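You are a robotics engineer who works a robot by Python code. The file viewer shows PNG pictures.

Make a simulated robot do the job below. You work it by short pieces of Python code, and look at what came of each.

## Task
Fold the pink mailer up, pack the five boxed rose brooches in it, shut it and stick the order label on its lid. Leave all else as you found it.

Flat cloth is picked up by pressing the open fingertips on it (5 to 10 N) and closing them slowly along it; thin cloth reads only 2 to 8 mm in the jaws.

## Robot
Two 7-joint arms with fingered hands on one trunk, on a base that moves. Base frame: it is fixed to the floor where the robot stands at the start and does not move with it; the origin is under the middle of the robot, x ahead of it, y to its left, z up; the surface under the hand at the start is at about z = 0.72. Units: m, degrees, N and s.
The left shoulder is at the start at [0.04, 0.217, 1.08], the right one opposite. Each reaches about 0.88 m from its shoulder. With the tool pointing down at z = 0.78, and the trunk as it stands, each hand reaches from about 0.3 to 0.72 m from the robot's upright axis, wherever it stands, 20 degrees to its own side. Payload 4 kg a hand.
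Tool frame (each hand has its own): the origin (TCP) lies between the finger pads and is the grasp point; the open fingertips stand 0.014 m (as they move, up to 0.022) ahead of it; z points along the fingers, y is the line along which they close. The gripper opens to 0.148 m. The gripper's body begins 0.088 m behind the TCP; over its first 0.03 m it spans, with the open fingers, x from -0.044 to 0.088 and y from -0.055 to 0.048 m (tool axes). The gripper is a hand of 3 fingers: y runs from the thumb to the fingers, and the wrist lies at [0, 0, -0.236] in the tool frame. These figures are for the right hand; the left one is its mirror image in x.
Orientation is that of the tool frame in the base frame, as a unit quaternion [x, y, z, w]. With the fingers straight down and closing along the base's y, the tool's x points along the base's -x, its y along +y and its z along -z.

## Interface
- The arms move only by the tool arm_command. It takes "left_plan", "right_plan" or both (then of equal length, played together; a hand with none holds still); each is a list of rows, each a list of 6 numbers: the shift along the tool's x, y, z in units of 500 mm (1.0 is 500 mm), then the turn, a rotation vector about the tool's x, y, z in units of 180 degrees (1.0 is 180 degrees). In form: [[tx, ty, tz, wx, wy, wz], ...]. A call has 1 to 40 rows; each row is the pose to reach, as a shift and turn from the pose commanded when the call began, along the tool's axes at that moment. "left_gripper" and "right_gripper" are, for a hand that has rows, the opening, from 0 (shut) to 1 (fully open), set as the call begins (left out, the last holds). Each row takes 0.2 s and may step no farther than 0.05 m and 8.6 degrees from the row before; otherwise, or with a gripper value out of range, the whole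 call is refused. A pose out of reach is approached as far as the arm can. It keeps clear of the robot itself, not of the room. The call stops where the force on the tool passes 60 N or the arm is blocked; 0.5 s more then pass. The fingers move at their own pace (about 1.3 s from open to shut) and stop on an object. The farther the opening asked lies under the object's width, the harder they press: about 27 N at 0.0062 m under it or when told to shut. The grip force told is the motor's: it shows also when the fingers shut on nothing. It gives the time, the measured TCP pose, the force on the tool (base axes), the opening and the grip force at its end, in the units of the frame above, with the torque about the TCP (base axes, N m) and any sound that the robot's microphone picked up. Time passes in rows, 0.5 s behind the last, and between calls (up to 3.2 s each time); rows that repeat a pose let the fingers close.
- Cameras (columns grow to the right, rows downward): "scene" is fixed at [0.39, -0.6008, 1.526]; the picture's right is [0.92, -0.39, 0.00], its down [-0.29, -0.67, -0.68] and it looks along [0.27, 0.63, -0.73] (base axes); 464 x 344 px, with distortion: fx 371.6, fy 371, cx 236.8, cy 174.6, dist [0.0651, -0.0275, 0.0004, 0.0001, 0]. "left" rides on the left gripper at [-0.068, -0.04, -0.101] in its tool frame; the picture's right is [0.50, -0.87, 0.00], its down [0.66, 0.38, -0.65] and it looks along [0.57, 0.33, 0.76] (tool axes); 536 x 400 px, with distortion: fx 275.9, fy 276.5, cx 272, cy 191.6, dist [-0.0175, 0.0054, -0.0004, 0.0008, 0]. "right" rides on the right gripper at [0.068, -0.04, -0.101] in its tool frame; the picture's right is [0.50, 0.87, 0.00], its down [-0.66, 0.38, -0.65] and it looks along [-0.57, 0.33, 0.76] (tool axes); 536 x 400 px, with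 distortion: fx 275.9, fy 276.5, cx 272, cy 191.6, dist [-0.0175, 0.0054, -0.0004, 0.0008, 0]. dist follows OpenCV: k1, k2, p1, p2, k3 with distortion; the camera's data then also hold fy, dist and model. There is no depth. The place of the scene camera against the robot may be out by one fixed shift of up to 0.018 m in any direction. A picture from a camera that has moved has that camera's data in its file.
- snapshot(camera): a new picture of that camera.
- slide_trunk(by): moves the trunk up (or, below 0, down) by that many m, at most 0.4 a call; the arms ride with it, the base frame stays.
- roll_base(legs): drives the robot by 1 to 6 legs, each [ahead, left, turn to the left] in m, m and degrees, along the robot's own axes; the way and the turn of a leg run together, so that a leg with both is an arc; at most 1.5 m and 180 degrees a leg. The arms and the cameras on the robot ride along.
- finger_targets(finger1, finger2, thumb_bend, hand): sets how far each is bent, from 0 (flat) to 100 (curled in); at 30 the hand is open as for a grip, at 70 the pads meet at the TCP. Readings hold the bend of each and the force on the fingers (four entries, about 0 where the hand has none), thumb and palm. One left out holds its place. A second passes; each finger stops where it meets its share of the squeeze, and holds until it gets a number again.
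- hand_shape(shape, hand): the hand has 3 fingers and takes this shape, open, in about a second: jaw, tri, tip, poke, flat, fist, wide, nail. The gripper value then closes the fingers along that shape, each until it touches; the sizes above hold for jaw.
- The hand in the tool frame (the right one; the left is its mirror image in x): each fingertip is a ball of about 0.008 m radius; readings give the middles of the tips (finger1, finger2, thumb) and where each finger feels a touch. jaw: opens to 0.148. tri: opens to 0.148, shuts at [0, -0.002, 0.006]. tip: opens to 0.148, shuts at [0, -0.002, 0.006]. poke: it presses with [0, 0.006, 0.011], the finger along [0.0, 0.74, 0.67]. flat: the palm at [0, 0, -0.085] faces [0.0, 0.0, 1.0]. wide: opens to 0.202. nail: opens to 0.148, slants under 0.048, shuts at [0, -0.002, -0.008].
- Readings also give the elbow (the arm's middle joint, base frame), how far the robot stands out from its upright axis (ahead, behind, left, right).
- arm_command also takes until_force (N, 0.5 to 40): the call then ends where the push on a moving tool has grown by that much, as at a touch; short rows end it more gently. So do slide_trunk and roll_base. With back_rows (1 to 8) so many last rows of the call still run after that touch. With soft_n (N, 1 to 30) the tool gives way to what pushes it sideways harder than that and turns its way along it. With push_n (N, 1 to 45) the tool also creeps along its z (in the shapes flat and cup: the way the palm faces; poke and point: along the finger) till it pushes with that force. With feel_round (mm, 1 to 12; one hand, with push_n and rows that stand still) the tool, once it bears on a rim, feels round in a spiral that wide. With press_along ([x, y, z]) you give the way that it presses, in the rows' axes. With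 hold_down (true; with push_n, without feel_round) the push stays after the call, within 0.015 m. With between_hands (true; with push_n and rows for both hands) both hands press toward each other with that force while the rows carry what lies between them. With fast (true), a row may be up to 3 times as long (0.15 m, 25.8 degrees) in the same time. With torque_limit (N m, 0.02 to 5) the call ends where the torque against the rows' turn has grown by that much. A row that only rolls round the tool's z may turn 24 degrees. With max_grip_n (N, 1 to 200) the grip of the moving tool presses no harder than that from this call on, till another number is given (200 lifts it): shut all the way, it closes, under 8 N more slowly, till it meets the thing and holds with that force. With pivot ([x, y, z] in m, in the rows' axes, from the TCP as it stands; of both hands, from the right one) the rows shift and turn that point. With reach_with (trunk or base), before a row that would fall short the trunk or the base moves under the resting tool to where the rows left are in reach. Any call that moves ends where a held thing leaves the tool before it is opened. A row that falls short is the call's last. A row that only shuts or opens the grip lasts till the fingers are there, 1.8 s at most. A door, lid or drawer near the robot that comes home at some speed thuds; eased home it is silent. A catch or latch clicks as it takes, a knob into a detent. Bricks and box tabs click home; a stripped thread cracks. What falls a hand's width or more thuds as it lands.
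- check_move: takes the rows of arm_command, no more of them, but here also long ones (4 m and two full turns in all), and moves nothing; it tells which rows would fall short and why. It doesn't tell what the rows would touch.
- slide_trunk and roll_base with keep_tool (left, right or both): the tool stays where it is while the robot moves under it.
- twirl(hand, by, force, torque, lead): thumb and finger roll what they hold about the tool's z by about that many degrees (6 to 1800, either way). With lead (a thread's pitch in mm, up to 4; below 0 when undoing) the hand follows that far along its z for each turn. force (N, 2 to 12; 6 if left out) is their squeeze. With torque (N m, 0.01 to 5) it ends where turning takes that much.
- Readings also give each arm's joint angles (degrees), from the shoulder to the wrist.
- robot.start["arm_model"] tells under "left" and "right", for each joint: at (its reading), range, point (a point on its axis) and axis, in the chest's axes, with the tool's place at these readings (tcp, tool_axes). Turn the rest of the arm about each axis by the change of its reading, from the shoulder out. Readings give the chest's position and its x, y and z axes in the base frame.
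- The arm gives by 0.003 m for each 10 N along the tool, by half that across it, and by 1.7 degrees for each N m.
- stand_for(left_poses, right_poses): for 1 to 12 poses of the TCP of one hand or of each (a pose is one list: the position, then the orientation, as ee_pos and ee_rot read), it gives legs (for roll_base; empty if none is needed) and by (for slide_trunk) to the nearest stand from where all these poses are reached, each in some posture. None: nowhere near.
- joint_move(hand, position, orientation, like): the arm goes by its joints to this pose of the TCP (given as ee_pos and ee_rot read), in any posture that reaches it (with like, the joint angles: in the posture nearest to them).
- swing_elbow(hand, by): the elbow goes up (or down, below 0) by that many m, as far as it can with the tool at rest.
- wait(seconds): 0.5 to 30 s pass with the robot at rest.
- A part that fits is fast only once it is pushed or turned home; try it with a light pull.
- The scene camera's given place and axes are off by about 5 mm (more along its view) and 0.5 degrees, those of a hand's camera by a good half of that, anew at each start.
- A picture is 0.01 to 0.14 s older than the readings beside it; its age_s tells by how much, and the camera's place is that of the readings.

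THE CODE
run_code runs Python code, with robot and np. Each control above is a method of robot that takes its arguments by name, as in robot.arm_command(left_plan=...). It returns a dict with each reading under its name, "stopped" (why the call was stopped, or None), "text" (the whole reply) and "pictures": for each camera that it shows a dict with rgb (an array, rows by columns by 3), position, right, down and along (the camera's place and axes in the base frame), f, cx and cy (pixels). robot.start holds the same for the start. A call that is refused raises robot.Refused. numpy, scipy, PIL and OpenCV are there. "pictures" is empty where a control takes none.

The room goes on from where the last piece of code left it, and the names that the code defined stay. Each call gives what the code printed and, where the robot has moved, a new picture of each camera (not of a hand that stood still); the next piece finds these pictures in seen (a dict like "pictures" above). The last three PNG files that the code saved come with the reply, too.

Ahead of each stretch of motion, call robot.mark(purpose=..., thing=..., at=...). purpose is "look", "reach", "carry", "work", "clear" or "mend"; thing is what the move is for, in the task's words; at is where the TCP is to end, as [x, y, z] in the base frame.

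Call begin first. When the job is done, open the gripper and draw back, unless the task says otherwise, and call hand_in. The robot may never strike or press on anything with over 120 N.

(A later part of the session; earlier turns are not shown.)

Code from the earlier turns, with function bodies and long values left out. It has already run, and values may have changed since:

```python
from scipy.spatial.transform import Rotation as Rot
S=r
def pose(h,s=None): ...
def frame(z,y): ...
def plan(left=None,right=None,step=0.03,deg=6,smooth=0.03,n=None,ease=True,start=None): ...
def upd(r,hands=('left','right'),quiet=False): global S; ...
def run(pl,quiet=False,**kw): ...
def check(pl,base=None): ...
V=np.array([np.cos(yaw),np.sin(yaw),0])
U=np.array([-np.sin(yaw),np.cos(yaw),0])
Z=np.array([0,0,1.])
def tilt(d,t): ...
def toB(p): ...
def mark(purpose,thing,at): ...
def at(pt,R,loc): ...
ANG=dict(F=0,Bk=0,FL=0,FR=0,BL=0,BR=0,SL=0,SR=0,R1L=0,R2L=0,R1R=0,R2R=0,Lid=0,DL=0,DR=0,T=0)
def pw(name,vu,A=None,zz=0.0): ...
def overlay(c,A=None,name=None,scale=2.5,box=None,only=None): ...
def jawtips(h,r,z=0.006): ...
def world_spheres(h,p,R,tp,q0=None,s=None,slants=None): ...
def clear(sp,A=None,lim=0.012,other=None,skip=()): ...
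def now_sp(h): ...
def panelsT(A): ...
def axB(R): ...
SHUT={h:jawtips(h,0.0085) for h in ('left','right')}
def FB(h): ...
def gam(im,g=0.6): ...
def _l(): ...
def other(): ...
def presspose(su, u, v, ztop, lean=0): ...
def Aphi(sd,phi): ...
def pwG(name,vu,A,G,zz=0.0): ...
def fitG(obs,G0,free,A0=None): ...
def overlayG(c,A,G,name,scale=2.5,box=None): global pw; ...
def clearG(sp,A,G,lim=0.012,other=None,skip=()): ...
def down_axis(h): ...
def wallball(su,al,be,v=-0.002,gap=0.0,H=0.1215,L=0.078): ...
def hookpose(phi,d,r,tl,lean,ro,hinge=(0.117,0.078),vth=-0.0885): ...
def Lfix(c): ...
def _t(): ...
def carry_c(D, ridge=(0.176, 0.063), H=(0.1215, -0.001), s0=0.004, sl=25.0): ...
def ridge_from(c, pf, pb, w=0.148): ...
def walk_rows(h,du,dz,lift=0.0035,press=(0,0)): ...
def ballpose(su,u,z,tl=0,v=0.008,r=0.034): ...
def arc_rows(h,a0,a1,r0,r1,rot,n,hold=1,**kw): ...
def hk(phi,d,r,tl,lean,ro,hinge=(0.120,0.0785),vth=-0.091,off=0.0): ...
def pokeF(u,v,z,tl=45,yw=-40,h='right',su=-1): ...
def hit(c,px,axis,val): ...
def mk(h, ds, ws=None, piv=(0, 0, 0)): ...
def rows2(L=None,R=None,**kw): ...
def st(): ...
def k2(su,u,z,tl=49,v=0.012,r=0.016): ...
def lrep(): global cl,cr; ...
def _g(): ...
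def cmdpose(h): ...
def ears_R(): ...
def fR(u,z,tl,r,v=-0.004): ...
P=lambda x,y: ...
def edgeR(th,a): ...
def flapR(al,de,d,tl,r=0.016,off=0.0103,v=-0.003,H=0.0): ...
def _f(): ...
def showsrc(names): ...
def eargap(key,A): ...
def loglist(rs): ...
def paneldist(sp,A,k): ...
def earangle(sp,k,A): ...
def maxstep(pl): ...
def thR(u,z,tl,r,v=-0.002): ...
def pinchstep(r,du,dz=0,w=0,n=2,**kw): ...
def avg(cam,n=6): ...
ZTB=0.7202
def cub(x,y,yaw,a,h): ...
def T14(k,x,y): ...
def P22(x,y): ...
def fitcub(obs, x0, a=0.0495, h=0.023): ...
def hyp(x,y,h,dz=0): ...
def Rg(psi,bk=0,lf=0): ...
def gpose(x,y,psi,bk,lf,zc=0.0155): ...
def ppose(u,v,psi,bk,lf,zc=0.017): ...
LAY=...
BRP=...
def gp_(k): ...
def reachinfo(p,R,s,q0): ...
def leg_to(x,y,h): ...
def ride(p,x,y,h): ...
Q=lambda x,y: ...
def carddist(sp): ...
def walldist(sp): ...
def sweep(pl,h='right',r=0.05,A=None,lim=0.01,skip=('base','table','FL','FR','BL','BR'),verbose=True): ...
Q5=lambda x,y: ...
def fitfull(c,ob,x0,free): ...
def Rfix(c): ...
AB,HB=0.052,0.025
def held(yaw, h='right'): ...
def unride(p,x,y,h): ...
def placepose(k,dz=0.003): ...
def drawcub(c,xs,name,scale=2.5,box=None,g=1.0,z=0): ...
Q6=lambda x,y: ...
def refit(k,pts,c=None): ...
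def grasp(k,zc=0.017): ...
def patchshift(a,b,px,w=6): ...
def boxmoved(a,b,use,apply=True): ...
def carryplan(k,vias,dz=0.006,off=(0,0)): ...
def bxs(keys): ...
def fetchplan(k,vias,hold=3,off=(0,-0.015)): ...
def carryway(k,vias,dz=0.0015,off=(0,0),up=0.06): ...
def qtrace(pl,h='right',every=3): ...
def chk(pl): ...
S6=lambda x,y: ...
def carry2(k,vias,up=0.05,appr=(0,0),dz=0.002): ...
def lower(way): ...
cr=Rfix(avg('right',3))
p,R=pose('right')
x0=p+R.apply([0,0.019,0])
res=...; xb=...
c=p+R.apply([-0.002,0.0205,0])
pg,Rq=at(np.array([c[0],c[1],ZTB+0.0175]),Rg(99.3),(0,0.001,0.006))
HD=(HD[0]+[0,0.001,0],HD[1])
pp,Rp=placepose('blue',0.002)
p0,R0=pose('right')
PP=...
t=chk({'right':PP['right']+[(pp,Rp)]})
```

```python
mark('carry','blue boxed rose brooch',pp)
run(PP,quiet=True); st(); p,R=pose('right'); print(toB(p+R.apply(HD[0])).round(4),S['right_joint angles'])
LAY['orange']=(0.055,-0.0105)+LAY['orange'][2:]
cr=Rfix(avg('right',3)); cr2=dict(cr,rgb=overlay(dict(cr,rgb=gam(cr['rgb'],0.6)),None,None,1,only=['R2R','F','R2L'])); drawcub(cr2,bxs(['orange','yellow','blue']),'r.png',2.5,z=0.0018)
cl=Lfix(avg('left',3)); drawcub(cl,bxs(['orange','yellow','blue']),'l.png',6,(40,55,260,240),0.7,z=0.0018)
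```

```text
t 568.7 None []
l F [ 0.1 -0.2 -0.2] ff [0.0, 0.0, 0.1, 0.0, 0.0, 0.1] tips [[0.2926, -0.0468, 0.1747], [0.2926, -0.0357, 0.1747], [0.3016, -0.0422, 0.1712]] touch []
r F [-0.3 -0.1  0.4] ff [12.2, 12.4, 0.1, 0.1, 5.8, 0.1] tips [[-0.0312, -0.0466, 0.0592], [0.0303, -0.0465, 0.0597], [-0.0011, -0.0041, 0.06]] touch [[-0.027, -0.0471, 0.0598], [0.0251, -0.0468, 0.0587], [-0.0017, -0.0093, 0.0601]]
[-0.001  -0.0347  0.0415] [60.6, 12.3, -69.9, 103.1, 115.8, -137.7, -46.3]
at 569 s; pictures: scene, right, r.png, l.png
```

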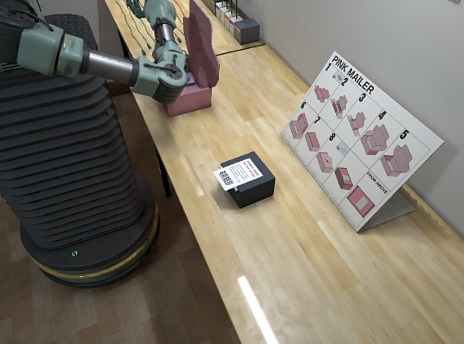

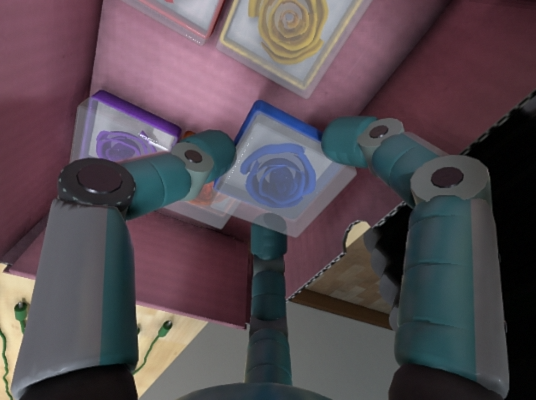

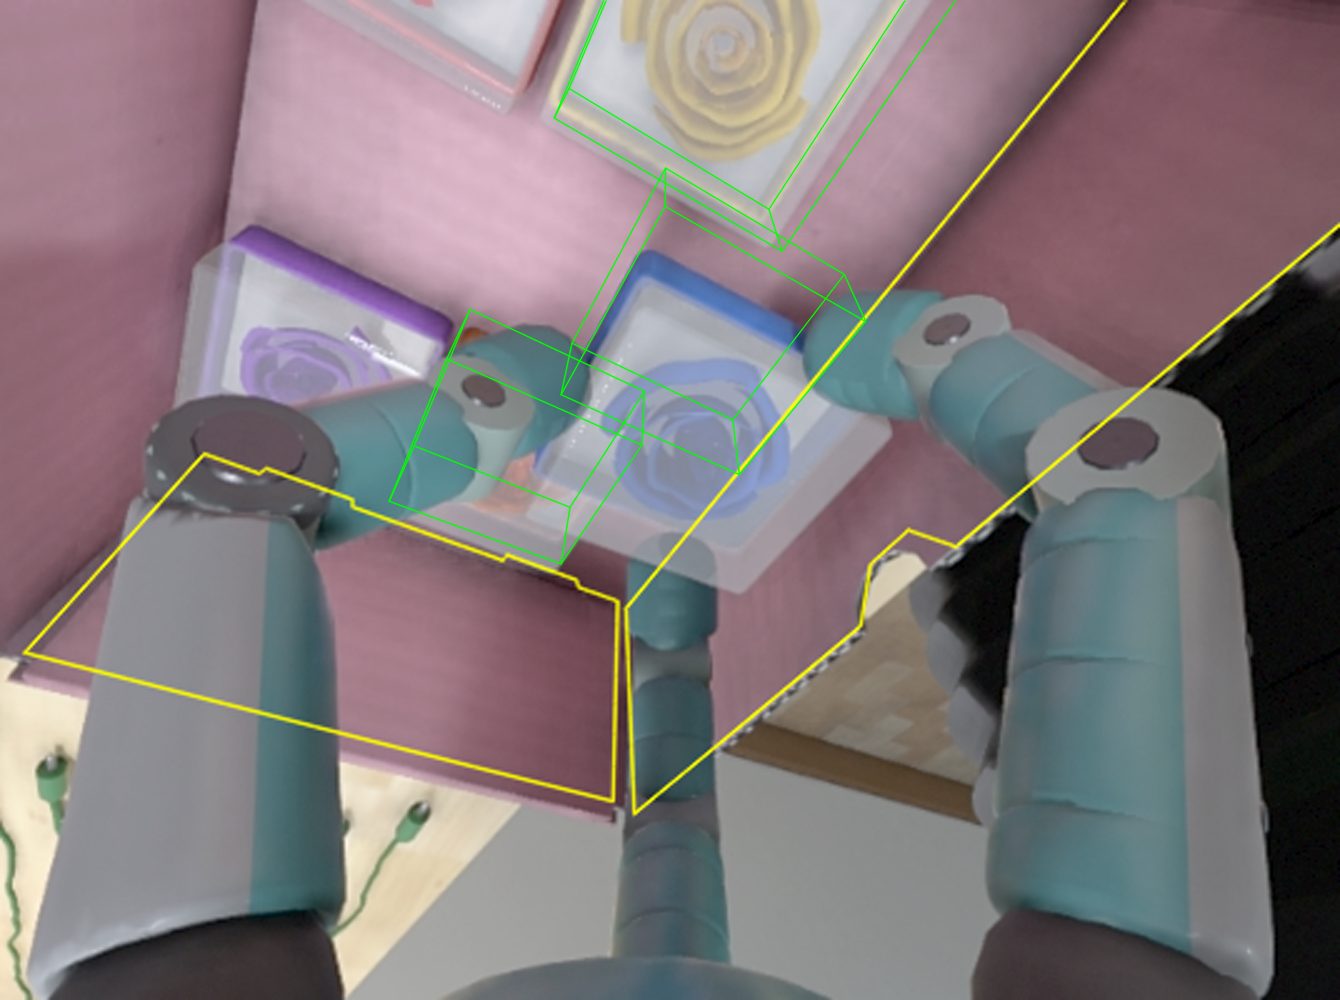

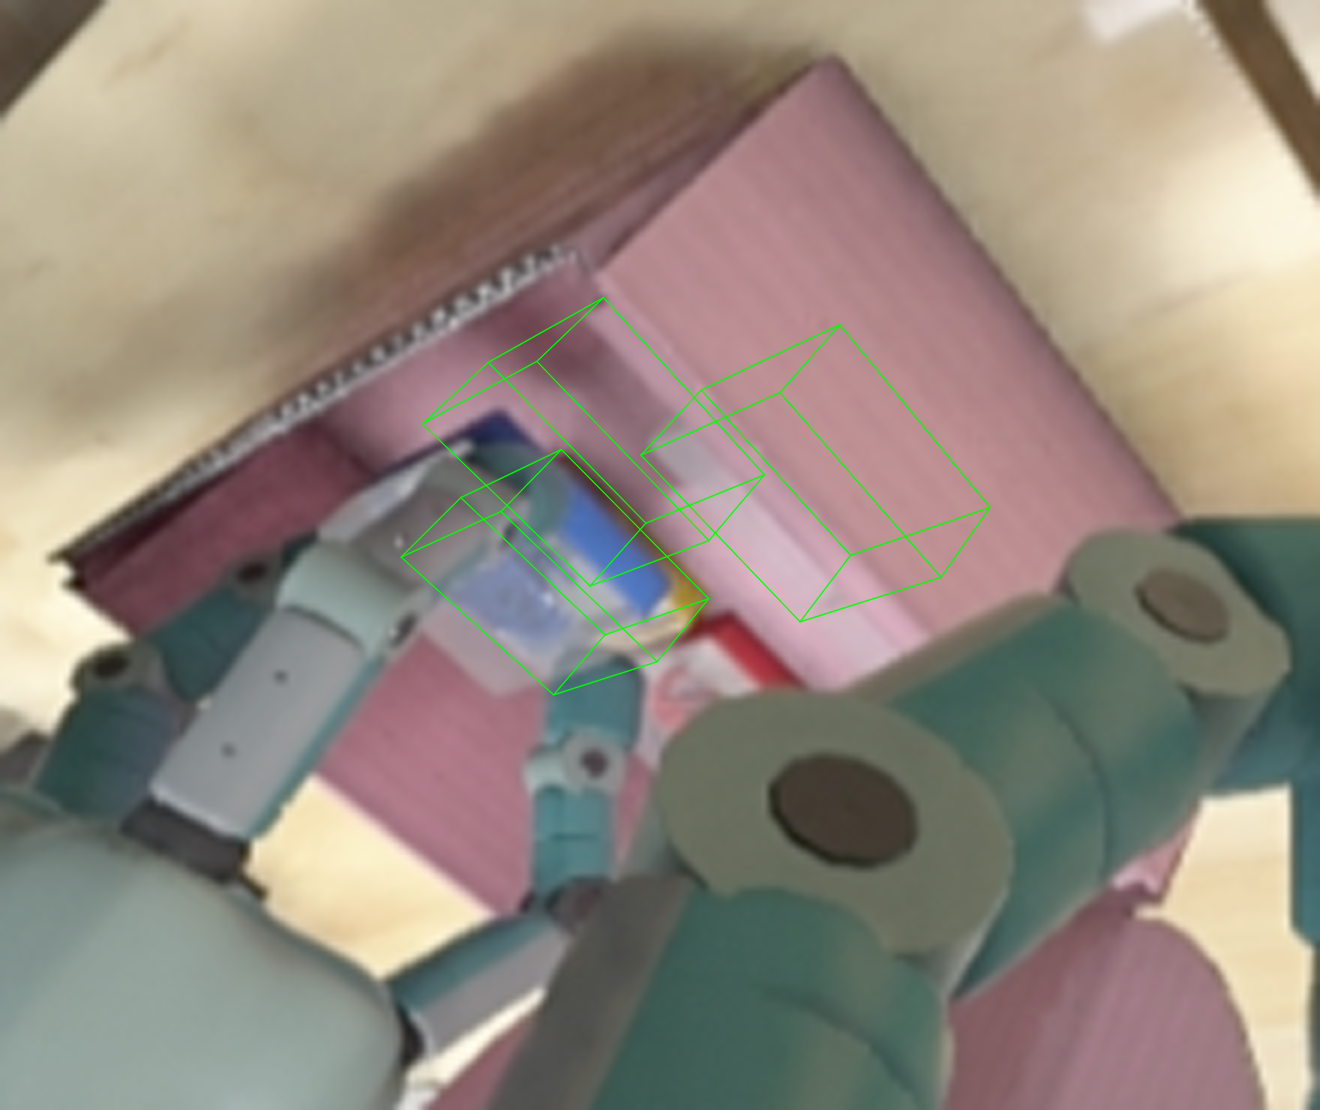

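```python
pp,Rp=placepose('blue',-0.002); pp=pp+0.0007*U
PP=plan(right=[(pp+0.03*Z,Rp),(pp,Rp)],step=0.008,smooth=0.004,ease=False)
run(PP,quiet=True,until_force=2.5); st(); p,R=pose('right'); print(toB(p+R.apply(HD[0])).round(4))
```

```text
t 571.3 stopped in row 6 (right hand): the force on the tool changed by as much as was asked; the commanded pose now lies on the row's line, as far along as the tool got ["stopped in row 6 (right hand): the force on the tool changed by as much as was asked; the commanded pose now lies on the row's line, as far along as the tool got"]
l F [ 0.9  0.4 -0.7] ff [0.0, 0.0, 0.0, 0.1, 0.1, 0.0] tips [[0.2925, -0.0465, 0.1745], [0.2925, -0.0354, 0.1745], [0.3015, -0.0419, 0.171]] touch []
r F [ 0.  -0.1  1.1] ff [13.5, 13.4, 0.1, 0.0, 4.3, 0.0] tips [[-0.0307, -0.0511, 0.0197], [0.0316, -0.0494, 0.0189], [-0.0006, -0.0051, 0.0188]] touch [[-0.0257, -0.0498, 0.0196], [0.0264, -0.05, 0.0184], [-0.0007, -0.0128, 0.0186]]
[ 0.0003 -0.0376  0.0007]
at 571 s; pictures: scene, right
```

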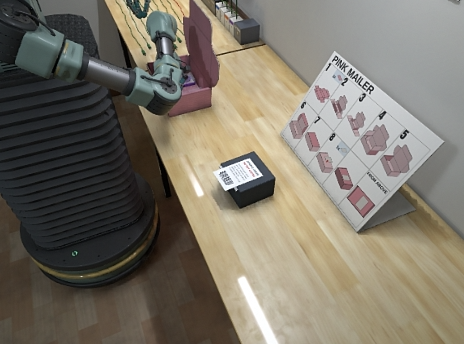

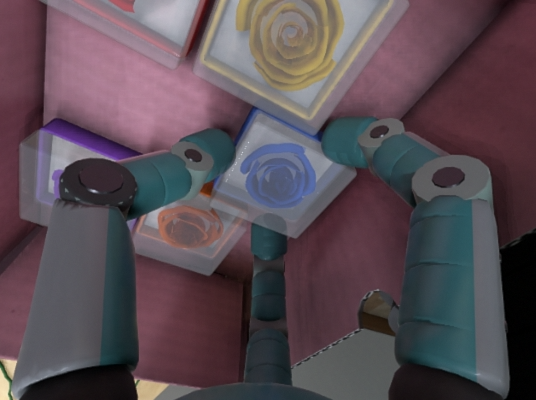

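```python
cl=Lfix(avg('left',3)); overlay(dict(cl,rgb=gam(cl['rgb'],0.8)),None,'l.png',3.2,(20,40,330,380),only=['F','SL','Lid','DL','T'])
def Rlid(A,k):
    T=panelsT(A)[k][:3,:3]; M=np.c_[V,U,Z]@T   # columns: along the blank (away from the base), across (u), inner normal
    return M
def tuckpose(tau,lid,t=0.047,u=0.088,lag=0,out=0):
    A=dict(ANG,T=tau,Lid=lid); p=pw('T',[(0.302+t,u)],A,-0.0009)[0]+out*U
    M=Rlid(dict(A,T=tau-lag),'T'); R=frame(-U,-M[:,2])
    return at(p,R,(0,-0.002,0.006))
for tau,lid,lag in ((0,3,0),(50,-2,5),(105,-5,12)):
    p,R=tuckpose(tau,lid,lag=lag); A=dict(ANG,T=tau,Lid=lid)
    sp=world_spheres('left',p,R,SHUT['left']); print(tau,toB(p).round(3),axB(R).tolist(),clear(sp,A,0.012,other=now_sp('right'),skip=('T',)),'| R:',clear(now_sp('right'),A,0.03,skip=('base','table','F','FL','FR','BL','BR')))
```

```text
0 [0.094 0.098 0.272] [[-0.0, -0.05, -1.0], [-0.0, 1.0, -0.05], [-1.0, -0.0, 0.0]]  | R: 
50 [0.094 0.076 0.26 ] [[-0.0, 0.6, -0.8], [0.0, 0.8, 0.6], [-1.0, 0.0, 0.0]]  | R: wrist:T=23
105 [0.094 0.066 0.222] [[-0.0, 0.99, -0.14], [0.0, 0.14, 0.99], [-1.0, 0.0, 0.0]]  | R: wrist:T=19
at 571 s; pictures: l.png
```

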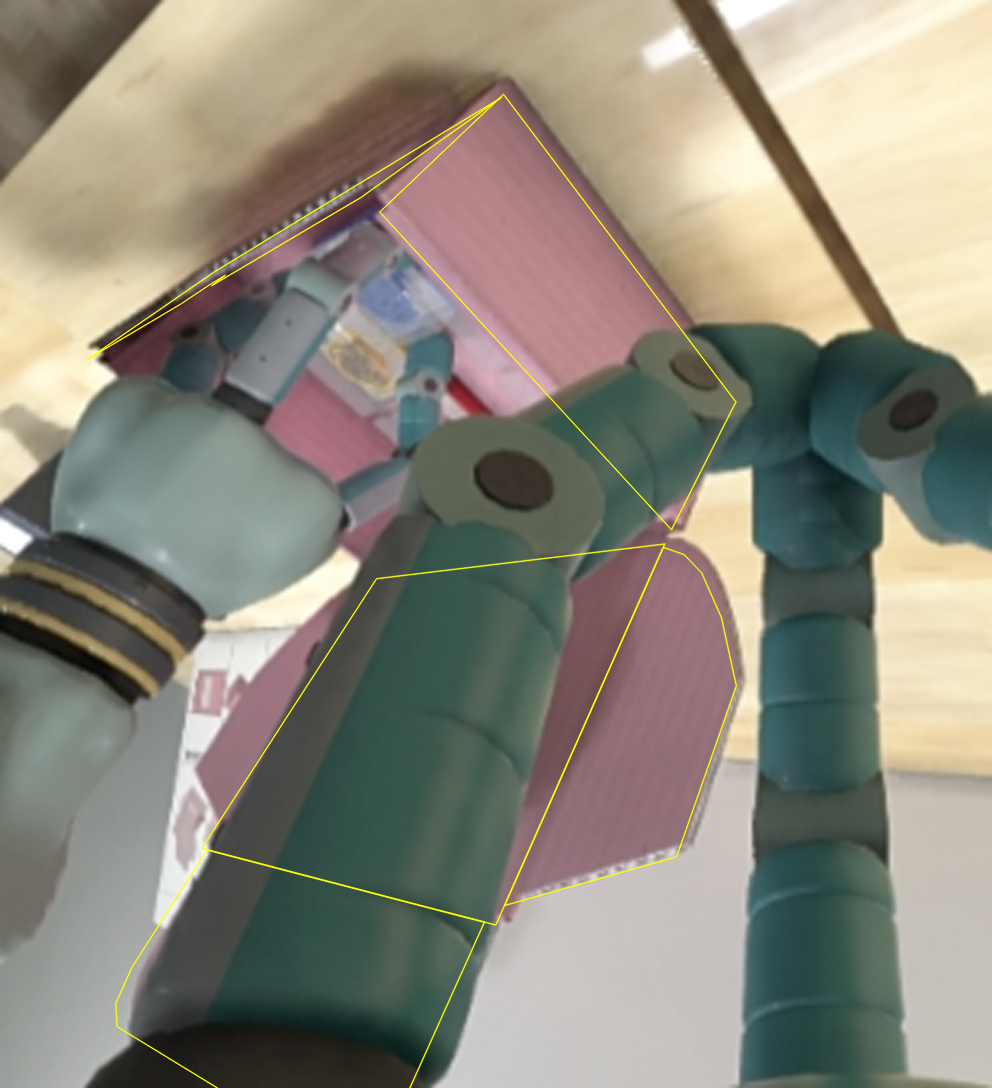

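```python
rT=0.028
pt,Rt=tuckpose(0,3); pt=pt+0.006*V
l_=plan(left=[(pt+0.10*U-0.03*V-0.01*Z,Rot.from_rotvec(np.radians(-18)*V*-1)*Rt),(pt+0.05*U,Rt),(pt,Rt)],step=0.03,deg=6.2,smooth=0.02)['left']
pR,RR=pose('right')
PP={'left':l_,'right':[(pR-0.0035*Z*min(1,(i+1)/4),RR) for i in range(len(l_))]}
print(len(l_),maxstep(PP),axB(l_[len(l_)//2][1]).tolist())
tw=[tuckpose(a,b,lag=c) for a,b,c in ((15,2,1),(35,0,3),(55,-2,5),(75,-4,8),(92,-5,10),(105,-5,12))]
check({'left':l_+tw}); sweep({'left':l_},'left',r=rT,lim=0.012,skip=('base',))
```

```text
21 {'left': (np.float64(0.021), np.float64(8.32)), 'right': (np.float64(0.0009), np.float64(0.0))} [[0.44, 0.45, -0.78], [-0.38, 0.88, 0.29], [-0.81, -0.17, -0.56]]
every row is in reach
left fingertips at the last pose, as now bent (base frame): [[0.714, 0.642, 0.949], [0.724, 0.642, 0.947], [0.718, 0.643, 0.939]]
   19 th-tip:T=11
   20 th-tip:T=11
{'card': (0.481, 'f2-tip', 20), 'wall': (0.303, 'wrist', 19), 'disp': (0.556, 'f2-tip', 20)} q end [51.0, 34.0, -38.0, 75.0, 159.0, -82.0, 42.0]
at 571 s; pictures: scene
```

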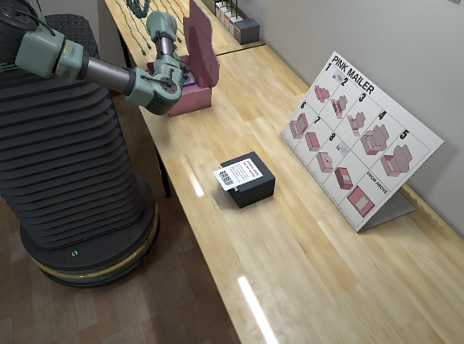

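```python
mark('reach','mailer tuck flap',pt)
run(PP,quiet=True,left_gripper=(2*rT-0.016)/0.148); st(); print(S['left_joint angles'])
cl=Lfix(avg('left',3)); overlay(dict(cl,rgb=gam(cl['rgb'],0.8)),None,'l.png',2.5,only=['Lid','DL','T'])
```

```text
t 576.6 None []
l F [-0.6 -1.4  0. ] ff [0.0, 0.1, 0.1, 0.0, 0.1, 0.0] tips [[0.088, 0.1188, 0.2956], [0.0887, 0.1162, 0.2472], [0.0894, 0.0752, 0.2726]] touch []
r F [-0.   0.4  7.5] ff [13.8, 13.5, 0.0, 0.0, 4.7, 0.1] tips [[-0.0304, -0.0508, 0.0194], [0.0309, -0.0491, 0.0194], [0.001, -0.0065, 0.0192]] touch [[-0.0249, -0.0491, 0.0188], [0.0267, -0.0494, 0.0186], [0.0003, -0.012, 0.0197]]
[46.5, 28.6, -25.2, 76.8, 150.6, -89.2, 51.1]
at 577 s; pictures: scene, left, l.png
```

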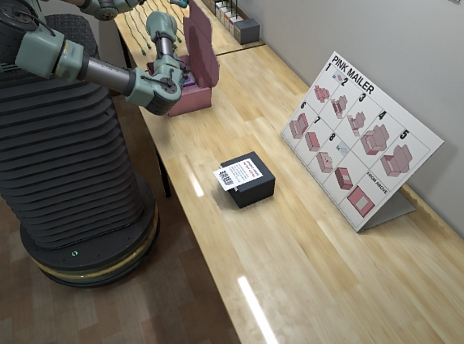

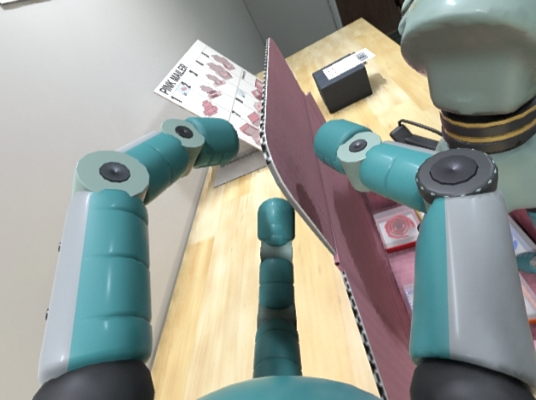

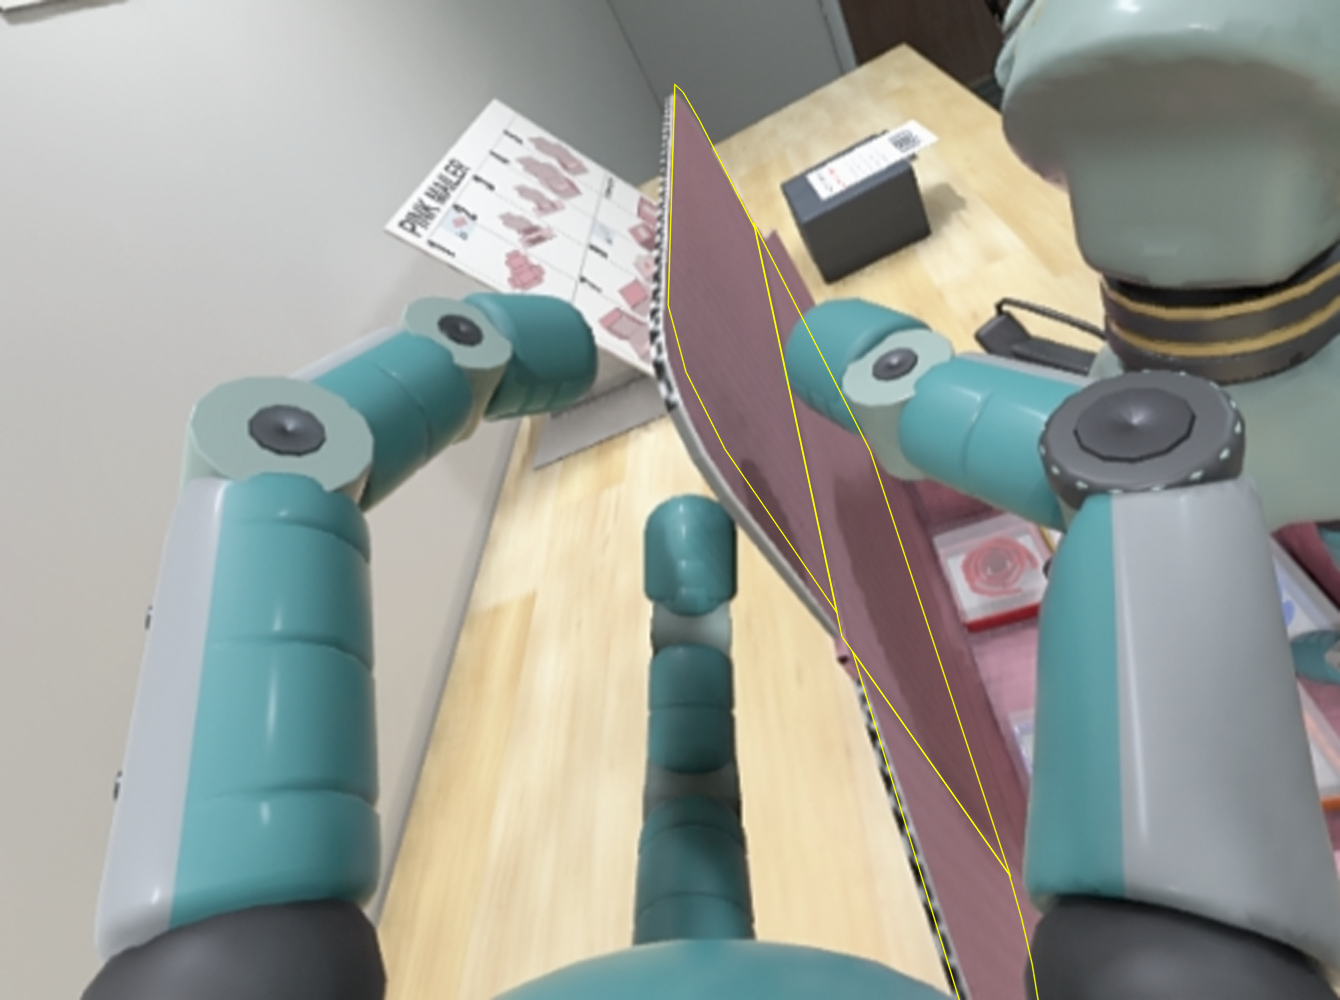

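```python
pt,Rt=tuckpose(0,3); pt=pt+0.001*V
run({'left':[(pt,Rt)]*3},quiet=True,left_gripper=0.0,max_grip_n=200); st(); print(S['left_gripper_width'],S['left_fingertips'])
if S['left_gripper_width']<0.012:
    PP=plan(left=tw,step=0.02,deg=6.2,smooth=0.01); print(len(PP['left']),maxstep(PP))
    mark('work','mailer tuck flap',tw[-1][0]); run(PP,quiet=True); st(); print(S['left_gripper_width'],S['left_fingertips'],S['left_moment'])
    cl=Lfix(avg('left',3)); A1=dict(ANG,T=105,Lid=-5); overlay(dict(cl,rgb=gam(cl['rgb'],0.7)),A1,'l.png',2.5,only=['Lid','DL','T'])
    overlay(avg('scene',3),A1,'s.png',6,(100,0,300,190),only=['Lid','DR','T','SR'])
```

```text
t 577.9 None []
l F [ 0.4  0.2 -0.1] ff [0.2, 0.0, 0.0, 0.1, 0.0, 0.1] tips [[0.0856, 0.1062, 0.2846], [0.086, 0.1047, 0.258], [0.0855, 0.0861, 0.2724]] touch []
r F [-0.6  0.5  7.6] ff [14.1, 13.6, 0.0, 0.1, 4.6, 0.1] tips [[-0.0316, -0.0511, 0.0192], [0.0308, -0.0491, 0.0194], [0.0009, -0.0065, 0.0192]] touch [[-0.026, -0.0508, 0.0194], [0.0265, -0.0496, 0.0188], [-0.0004, -0.0114, 0.0199]]
0.0111 [[-0.0133, 0.0068, 0.0063], [0.0134, 0.0066, 0.0059], [-0.0001, -0.0127, 0.0064]]
14 {'left': (np.float64(0.0067), np.float64(8.11))}
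t 581.4 None []
l F [-2.7 -1.1  5.5] ff [0.0, 0.0, 0.1, 0.1, 24.3, 0.1] tips [[0.0862, 0.062, 0.231], [0.087, 0.071, 0.2296], [0.0882, 0.0652, 0.2181]] touch [None, None, [0.0873, 0.0653, 0.2225]]
r F [0.2 0.5 6.2] ff [13.7, 13.9, 0.0, 0.0, 4.3, 0.0] tips [[-0.0318, -0.0514, 0.0192], [0.0305, -0.0494, 0.0195], [0.0007, -0.0068, 0.0192]] touch [[-0.0264, -0.0507, 0.0194], [0.0259, -0.049, 0.0191], [0.0003, -0.0134, 0.0191]]
0.0013 [[-0.005, 0.0057, 0.0067], [0.0041, 0.0056, 0.0059], [0.0, -0.0066, 0.0046]] [-0.03, -0.1, 0.01]
at 581 s; pictures: scene, left, l.png, s.png
```

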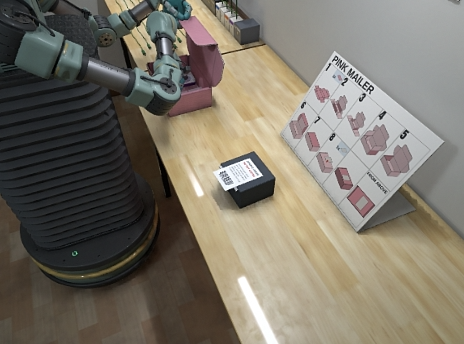

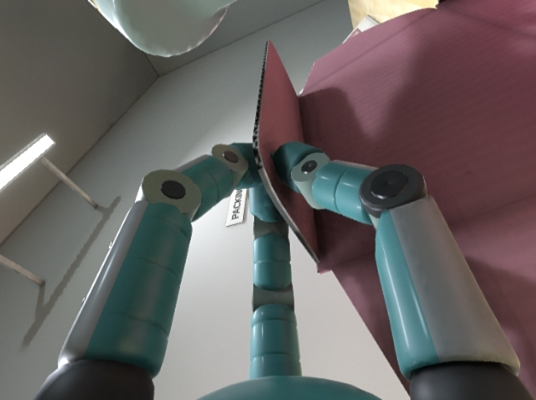

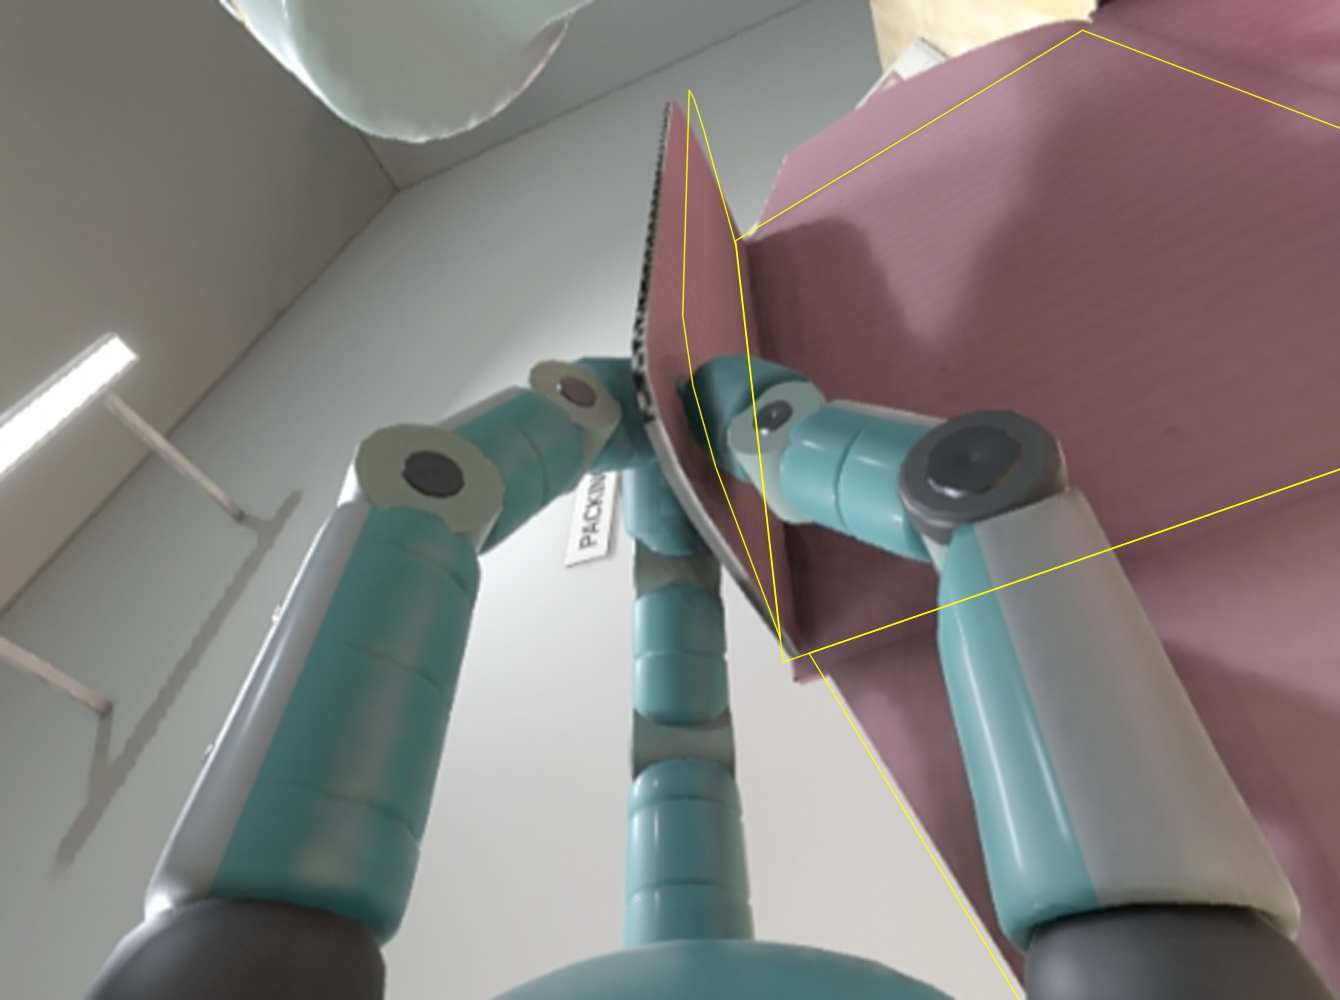

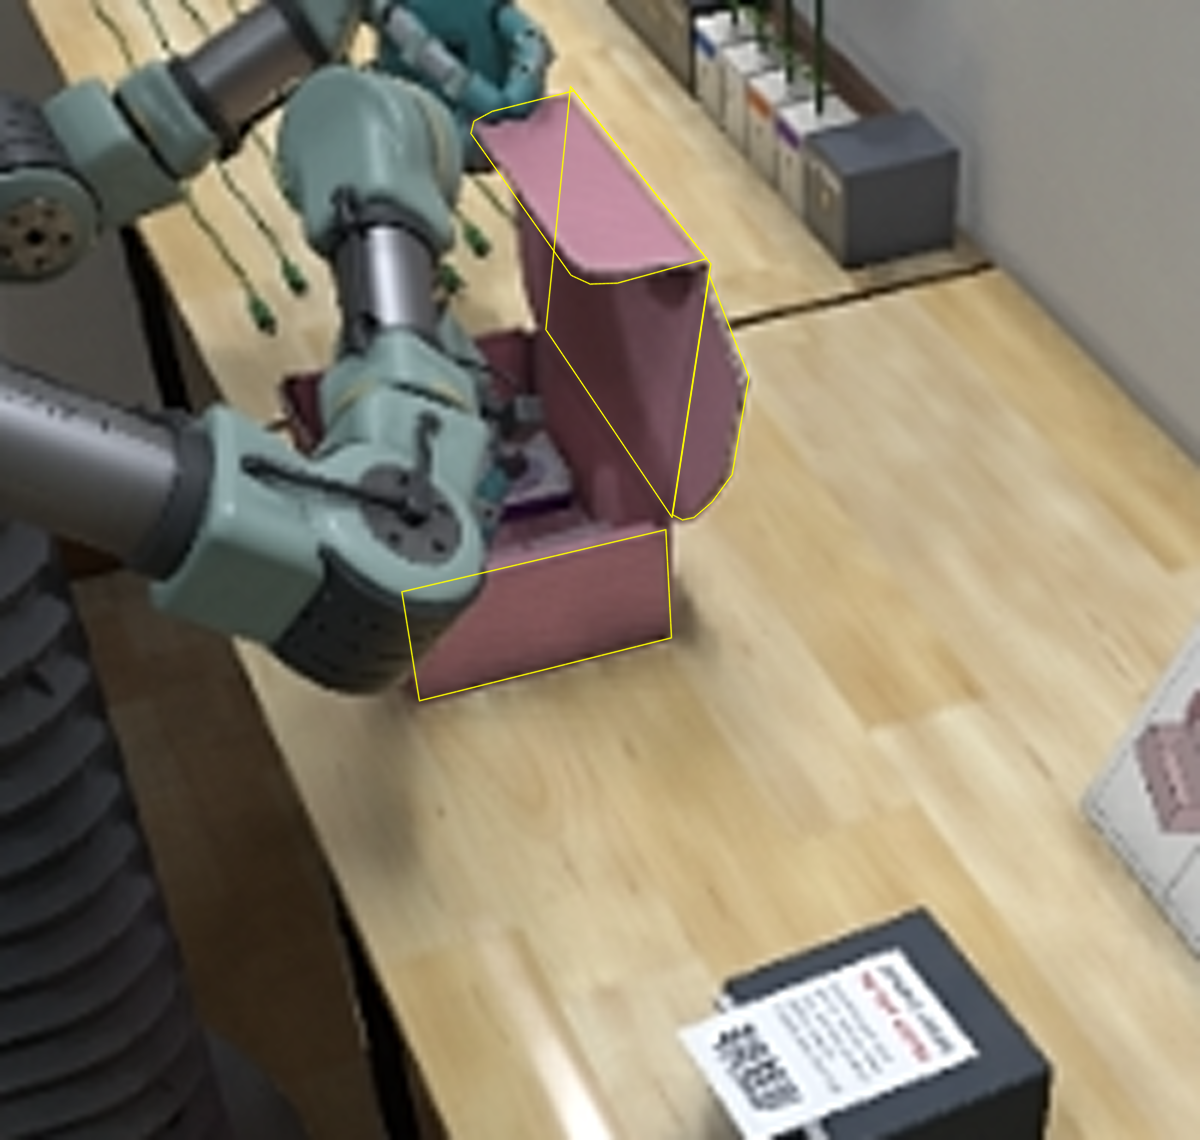

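```python
rD=0.04; gD=(2*rD-0.016)/0.148; ANG.update(T=46,Lid=3)
HN={1:'left',-1:'right'}
def Rs(su,tl,yw,ro=0): return Rot.from_rotvec(np.radians(ro)*-U)*Rot.from_euler('z',-su*yw,degrees=True)*tilt(-su*U,tl)
def Alid(lam,th=None,tau=None):
    A=dict(ANG,Lid=180-ANG['Bk']-lam)
    if th is not None: A.update(DL=th,DR=th)
    if tau is not None: A['T']=tau
    return A
OFFU={1:0.004,-1:0.0}
def dustpose(su,th,w,a,tl,yw,lam=93,ro=0):
    k='DL' if su>0 else 'DR'; c=pw(k,[(0.1523+a,su*(0.111+w))],Alid(lam,th),-0.0098)[0]+OFFU[su]*U
    return at(c,Rs(su,tl,yw,ro),jawtips(HN[su],rD)[0])
def lidpose(su,lam,a,u,tl,yw,ro):
    c=pw('Lid',[(0.1523+a,su*u)],Alid(lam),-0.0098)[0]+OFFU[su]*U
    return at(c,Rs(su,tl,yw,ro),jawtips(HN[su],rD)[1])
def lidstate(su,p,R,lam):
    sp=world_spheres(HN[su],p-OFFU[su]*U,R,jawtips(HN[su],rD)); k='DL' if su>0 else 'DR'; th=None
    for x in np.arange(130,-20,-1.0):
        d,n,b=paneldist(sp,dict(Alid(lam),**{k:x}),k)
        if d<0: th=(x,n); break
    A=Alid(lam,max(th[0] if th else 0,0))
    return th,clear(sp,A,0.008,skip=(k,'base','FL','FR','BL','BR')),toB(p-OFFU[su]*U+R.apply(jawtips(HN[su],rD))).round(3).tolist()
print((Rs(-1,0,0,20).apply([0,0,1])@V))
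SW=[(-14,0.052,0.108,45,-5),(15,0.049,0.107,45,0),(40,0.046,0.105,45,8),(70,0.044,0.103,45,19),(100,0.044,0.10,45,30)]
LW=[(93,0.10,0.079,45,30,0),(80,0.094,0.079,45,30,9),(68,0.088,0.079,45,30,18),(56,0.084,0.079,45,30,24),(42,0.082,0.080,45,28,22),(28,0.082,0.082,45,24,14)]
for x in SW: print(x[0],*lidstate(-1,*dustpose(-1,*x),93))
for x in LW: print('lam',x[0],*lidstate(-1,*lidpose(-1,*x),x[0]))
```

```text
0.3420201433256689
-14 (np.float64(-6.0), 'f1-mid')  [[-0.159, 0.112, 0.182], [-0.165, 0.181, 0.182], [-0.204, 0.143, 0.14]]
15 (np.float64(15.0), 'f1-tip')  [[-0.161, 0.087, 0.182], [-0.161, 0.156, 0.182], [-0.203, 0.121, 0.14]]
40 (np.float64(40.0), 'f1-tip')  [[-0.153, 0.068, 0.181], [-0.143, 0.136, 0.181], [-0.19, 0.108, 0.139]]
70 (np.float64(70.0), 'f1-tip')  [[-0.135, 0.052, 0.18], [-0.113, 0.117, 0.18], [-0.164, 0.098, 0.138]]
100 (np.float64(100.0), 'f1-tip') f2-tip:Lid=5 [[-0.113, 0.045, 0.178], [-0.078, 0.105, 0.178], [-0.132, 0.096, 0.135]]
lam 93 (np.float64(98.0), 'f1-tip') f2-tip:Lid=-1 [[-0.114, 0.039, 0.175], [-0.079, 0.099, 0.175], [-0.133, 0.091, 0.132]]
lam 80 (np.float64(98.0), 'f1-tip') f2-tip:Lid=-1 [[-0.114, 0.018, 0.16], [-0.079, 0.078, 0.17], [-0.133, 0.076, 0.126]]
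lam 68 (np.float64(98.0), 'f1-tip') f2-tip:Lid=-1 [[-0.114, 0.003, 0.142], [-0.079, 0.061, 0.161], [-0.133, 0.065, 0.118]]
lam 56 (np.float64(98.0), 'f1-tip') f2-tip:Lid=-1 [[-0.114, -0.009, 0.126], [-0.079, 0.046, 0.151], [-0.133, 0.055, 0.108]]
lam 42 (np.float64(101.0), 'f1-tip') f2-tip:Lid=-1 [[-0.113, -0.027, 0.115], [-0.08, 0.03, 0.138], [-0.134, 0.036, 0.094]]
lam 28 (np.float64(109.0), 'f1-tip') f2-tip:Lid=-1 th-tip:SR=4 th-tip:R1R=5 [[-0.11, -0.045, 0.107], [-0.082, 0.017, 0.123], [-0.135, 0.013, 0.078]]
at 581 s; pictures: none, as the robot has not moved
```

```python
LW[-2]=(42,0.082,0.082,45,28,22); LW[-1]=(28,0.082,0.088,45,24,14)
pL,RL=pose('left'); Rl2=Rot.from_rotvec(np.radians(12)*U)*RL
PP=plan(left=[(pL+0.012*Z+0.002*V,RL),(pL+0.022*Z+0.008*V+0.012*U,Rl2),(pL+0.026*Z+0.012*V+0.05*U,Rl2)],n=5,ease=False,smooth=0.008)
PP['left']=[(pL,RL)]+PP['left']; print(maxstep(PP),axB(Rl2).tolist())
mark('clear','mailer tuck flap',PP['left'][-1][0])
run(PP,quiet=True,left_gripper=gD); st()
cl=Lfix(avg('left',3)); overlay(dict(cl,rgb=gam(cl['rgb'],0.7)),None,'l.png',2.5,only=['Lid','DL','T'])
overlay(avg('scene',3),None,'s.png',6,(100,0,300,190),only=['Lid','DR','T','SR'])
```

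```text
{'left': (np.float64(0.0206), np.float64(4.12))} [[-0.0, 0.94, -0.34], [0.01, 0.34, 0.94], [-1.0, 0.0, 0.01]]
t 585.2 None []
l F [0.7 0.4 0.5] ff [0.0, 0.1, 0.0, 0.0, 0.0, 0.0] tips [[0.1364, 0.0506, 0.281], [0.1367, 0.1165, 0.2567], [0.1358, 0.0629, 0.2115]] touch []
r F [-0.6 -0.7  7.2] ff [14.0, 13.6, 0.0, 0.0, 4.1, 0.0] tips [[-0.0317, -0.0513, 0.0191], [0.0307, -0.0493, 0.0193], [0.0008, -0.0067, 0.0191]] touch [[-0.0251, -0.051, 0.0192], [0.0258, -0.0499, 0.0187], [0.0001, -0.0133, 0.0198]]
at 585 s; pictures: scene, left, l.png, s.png
```

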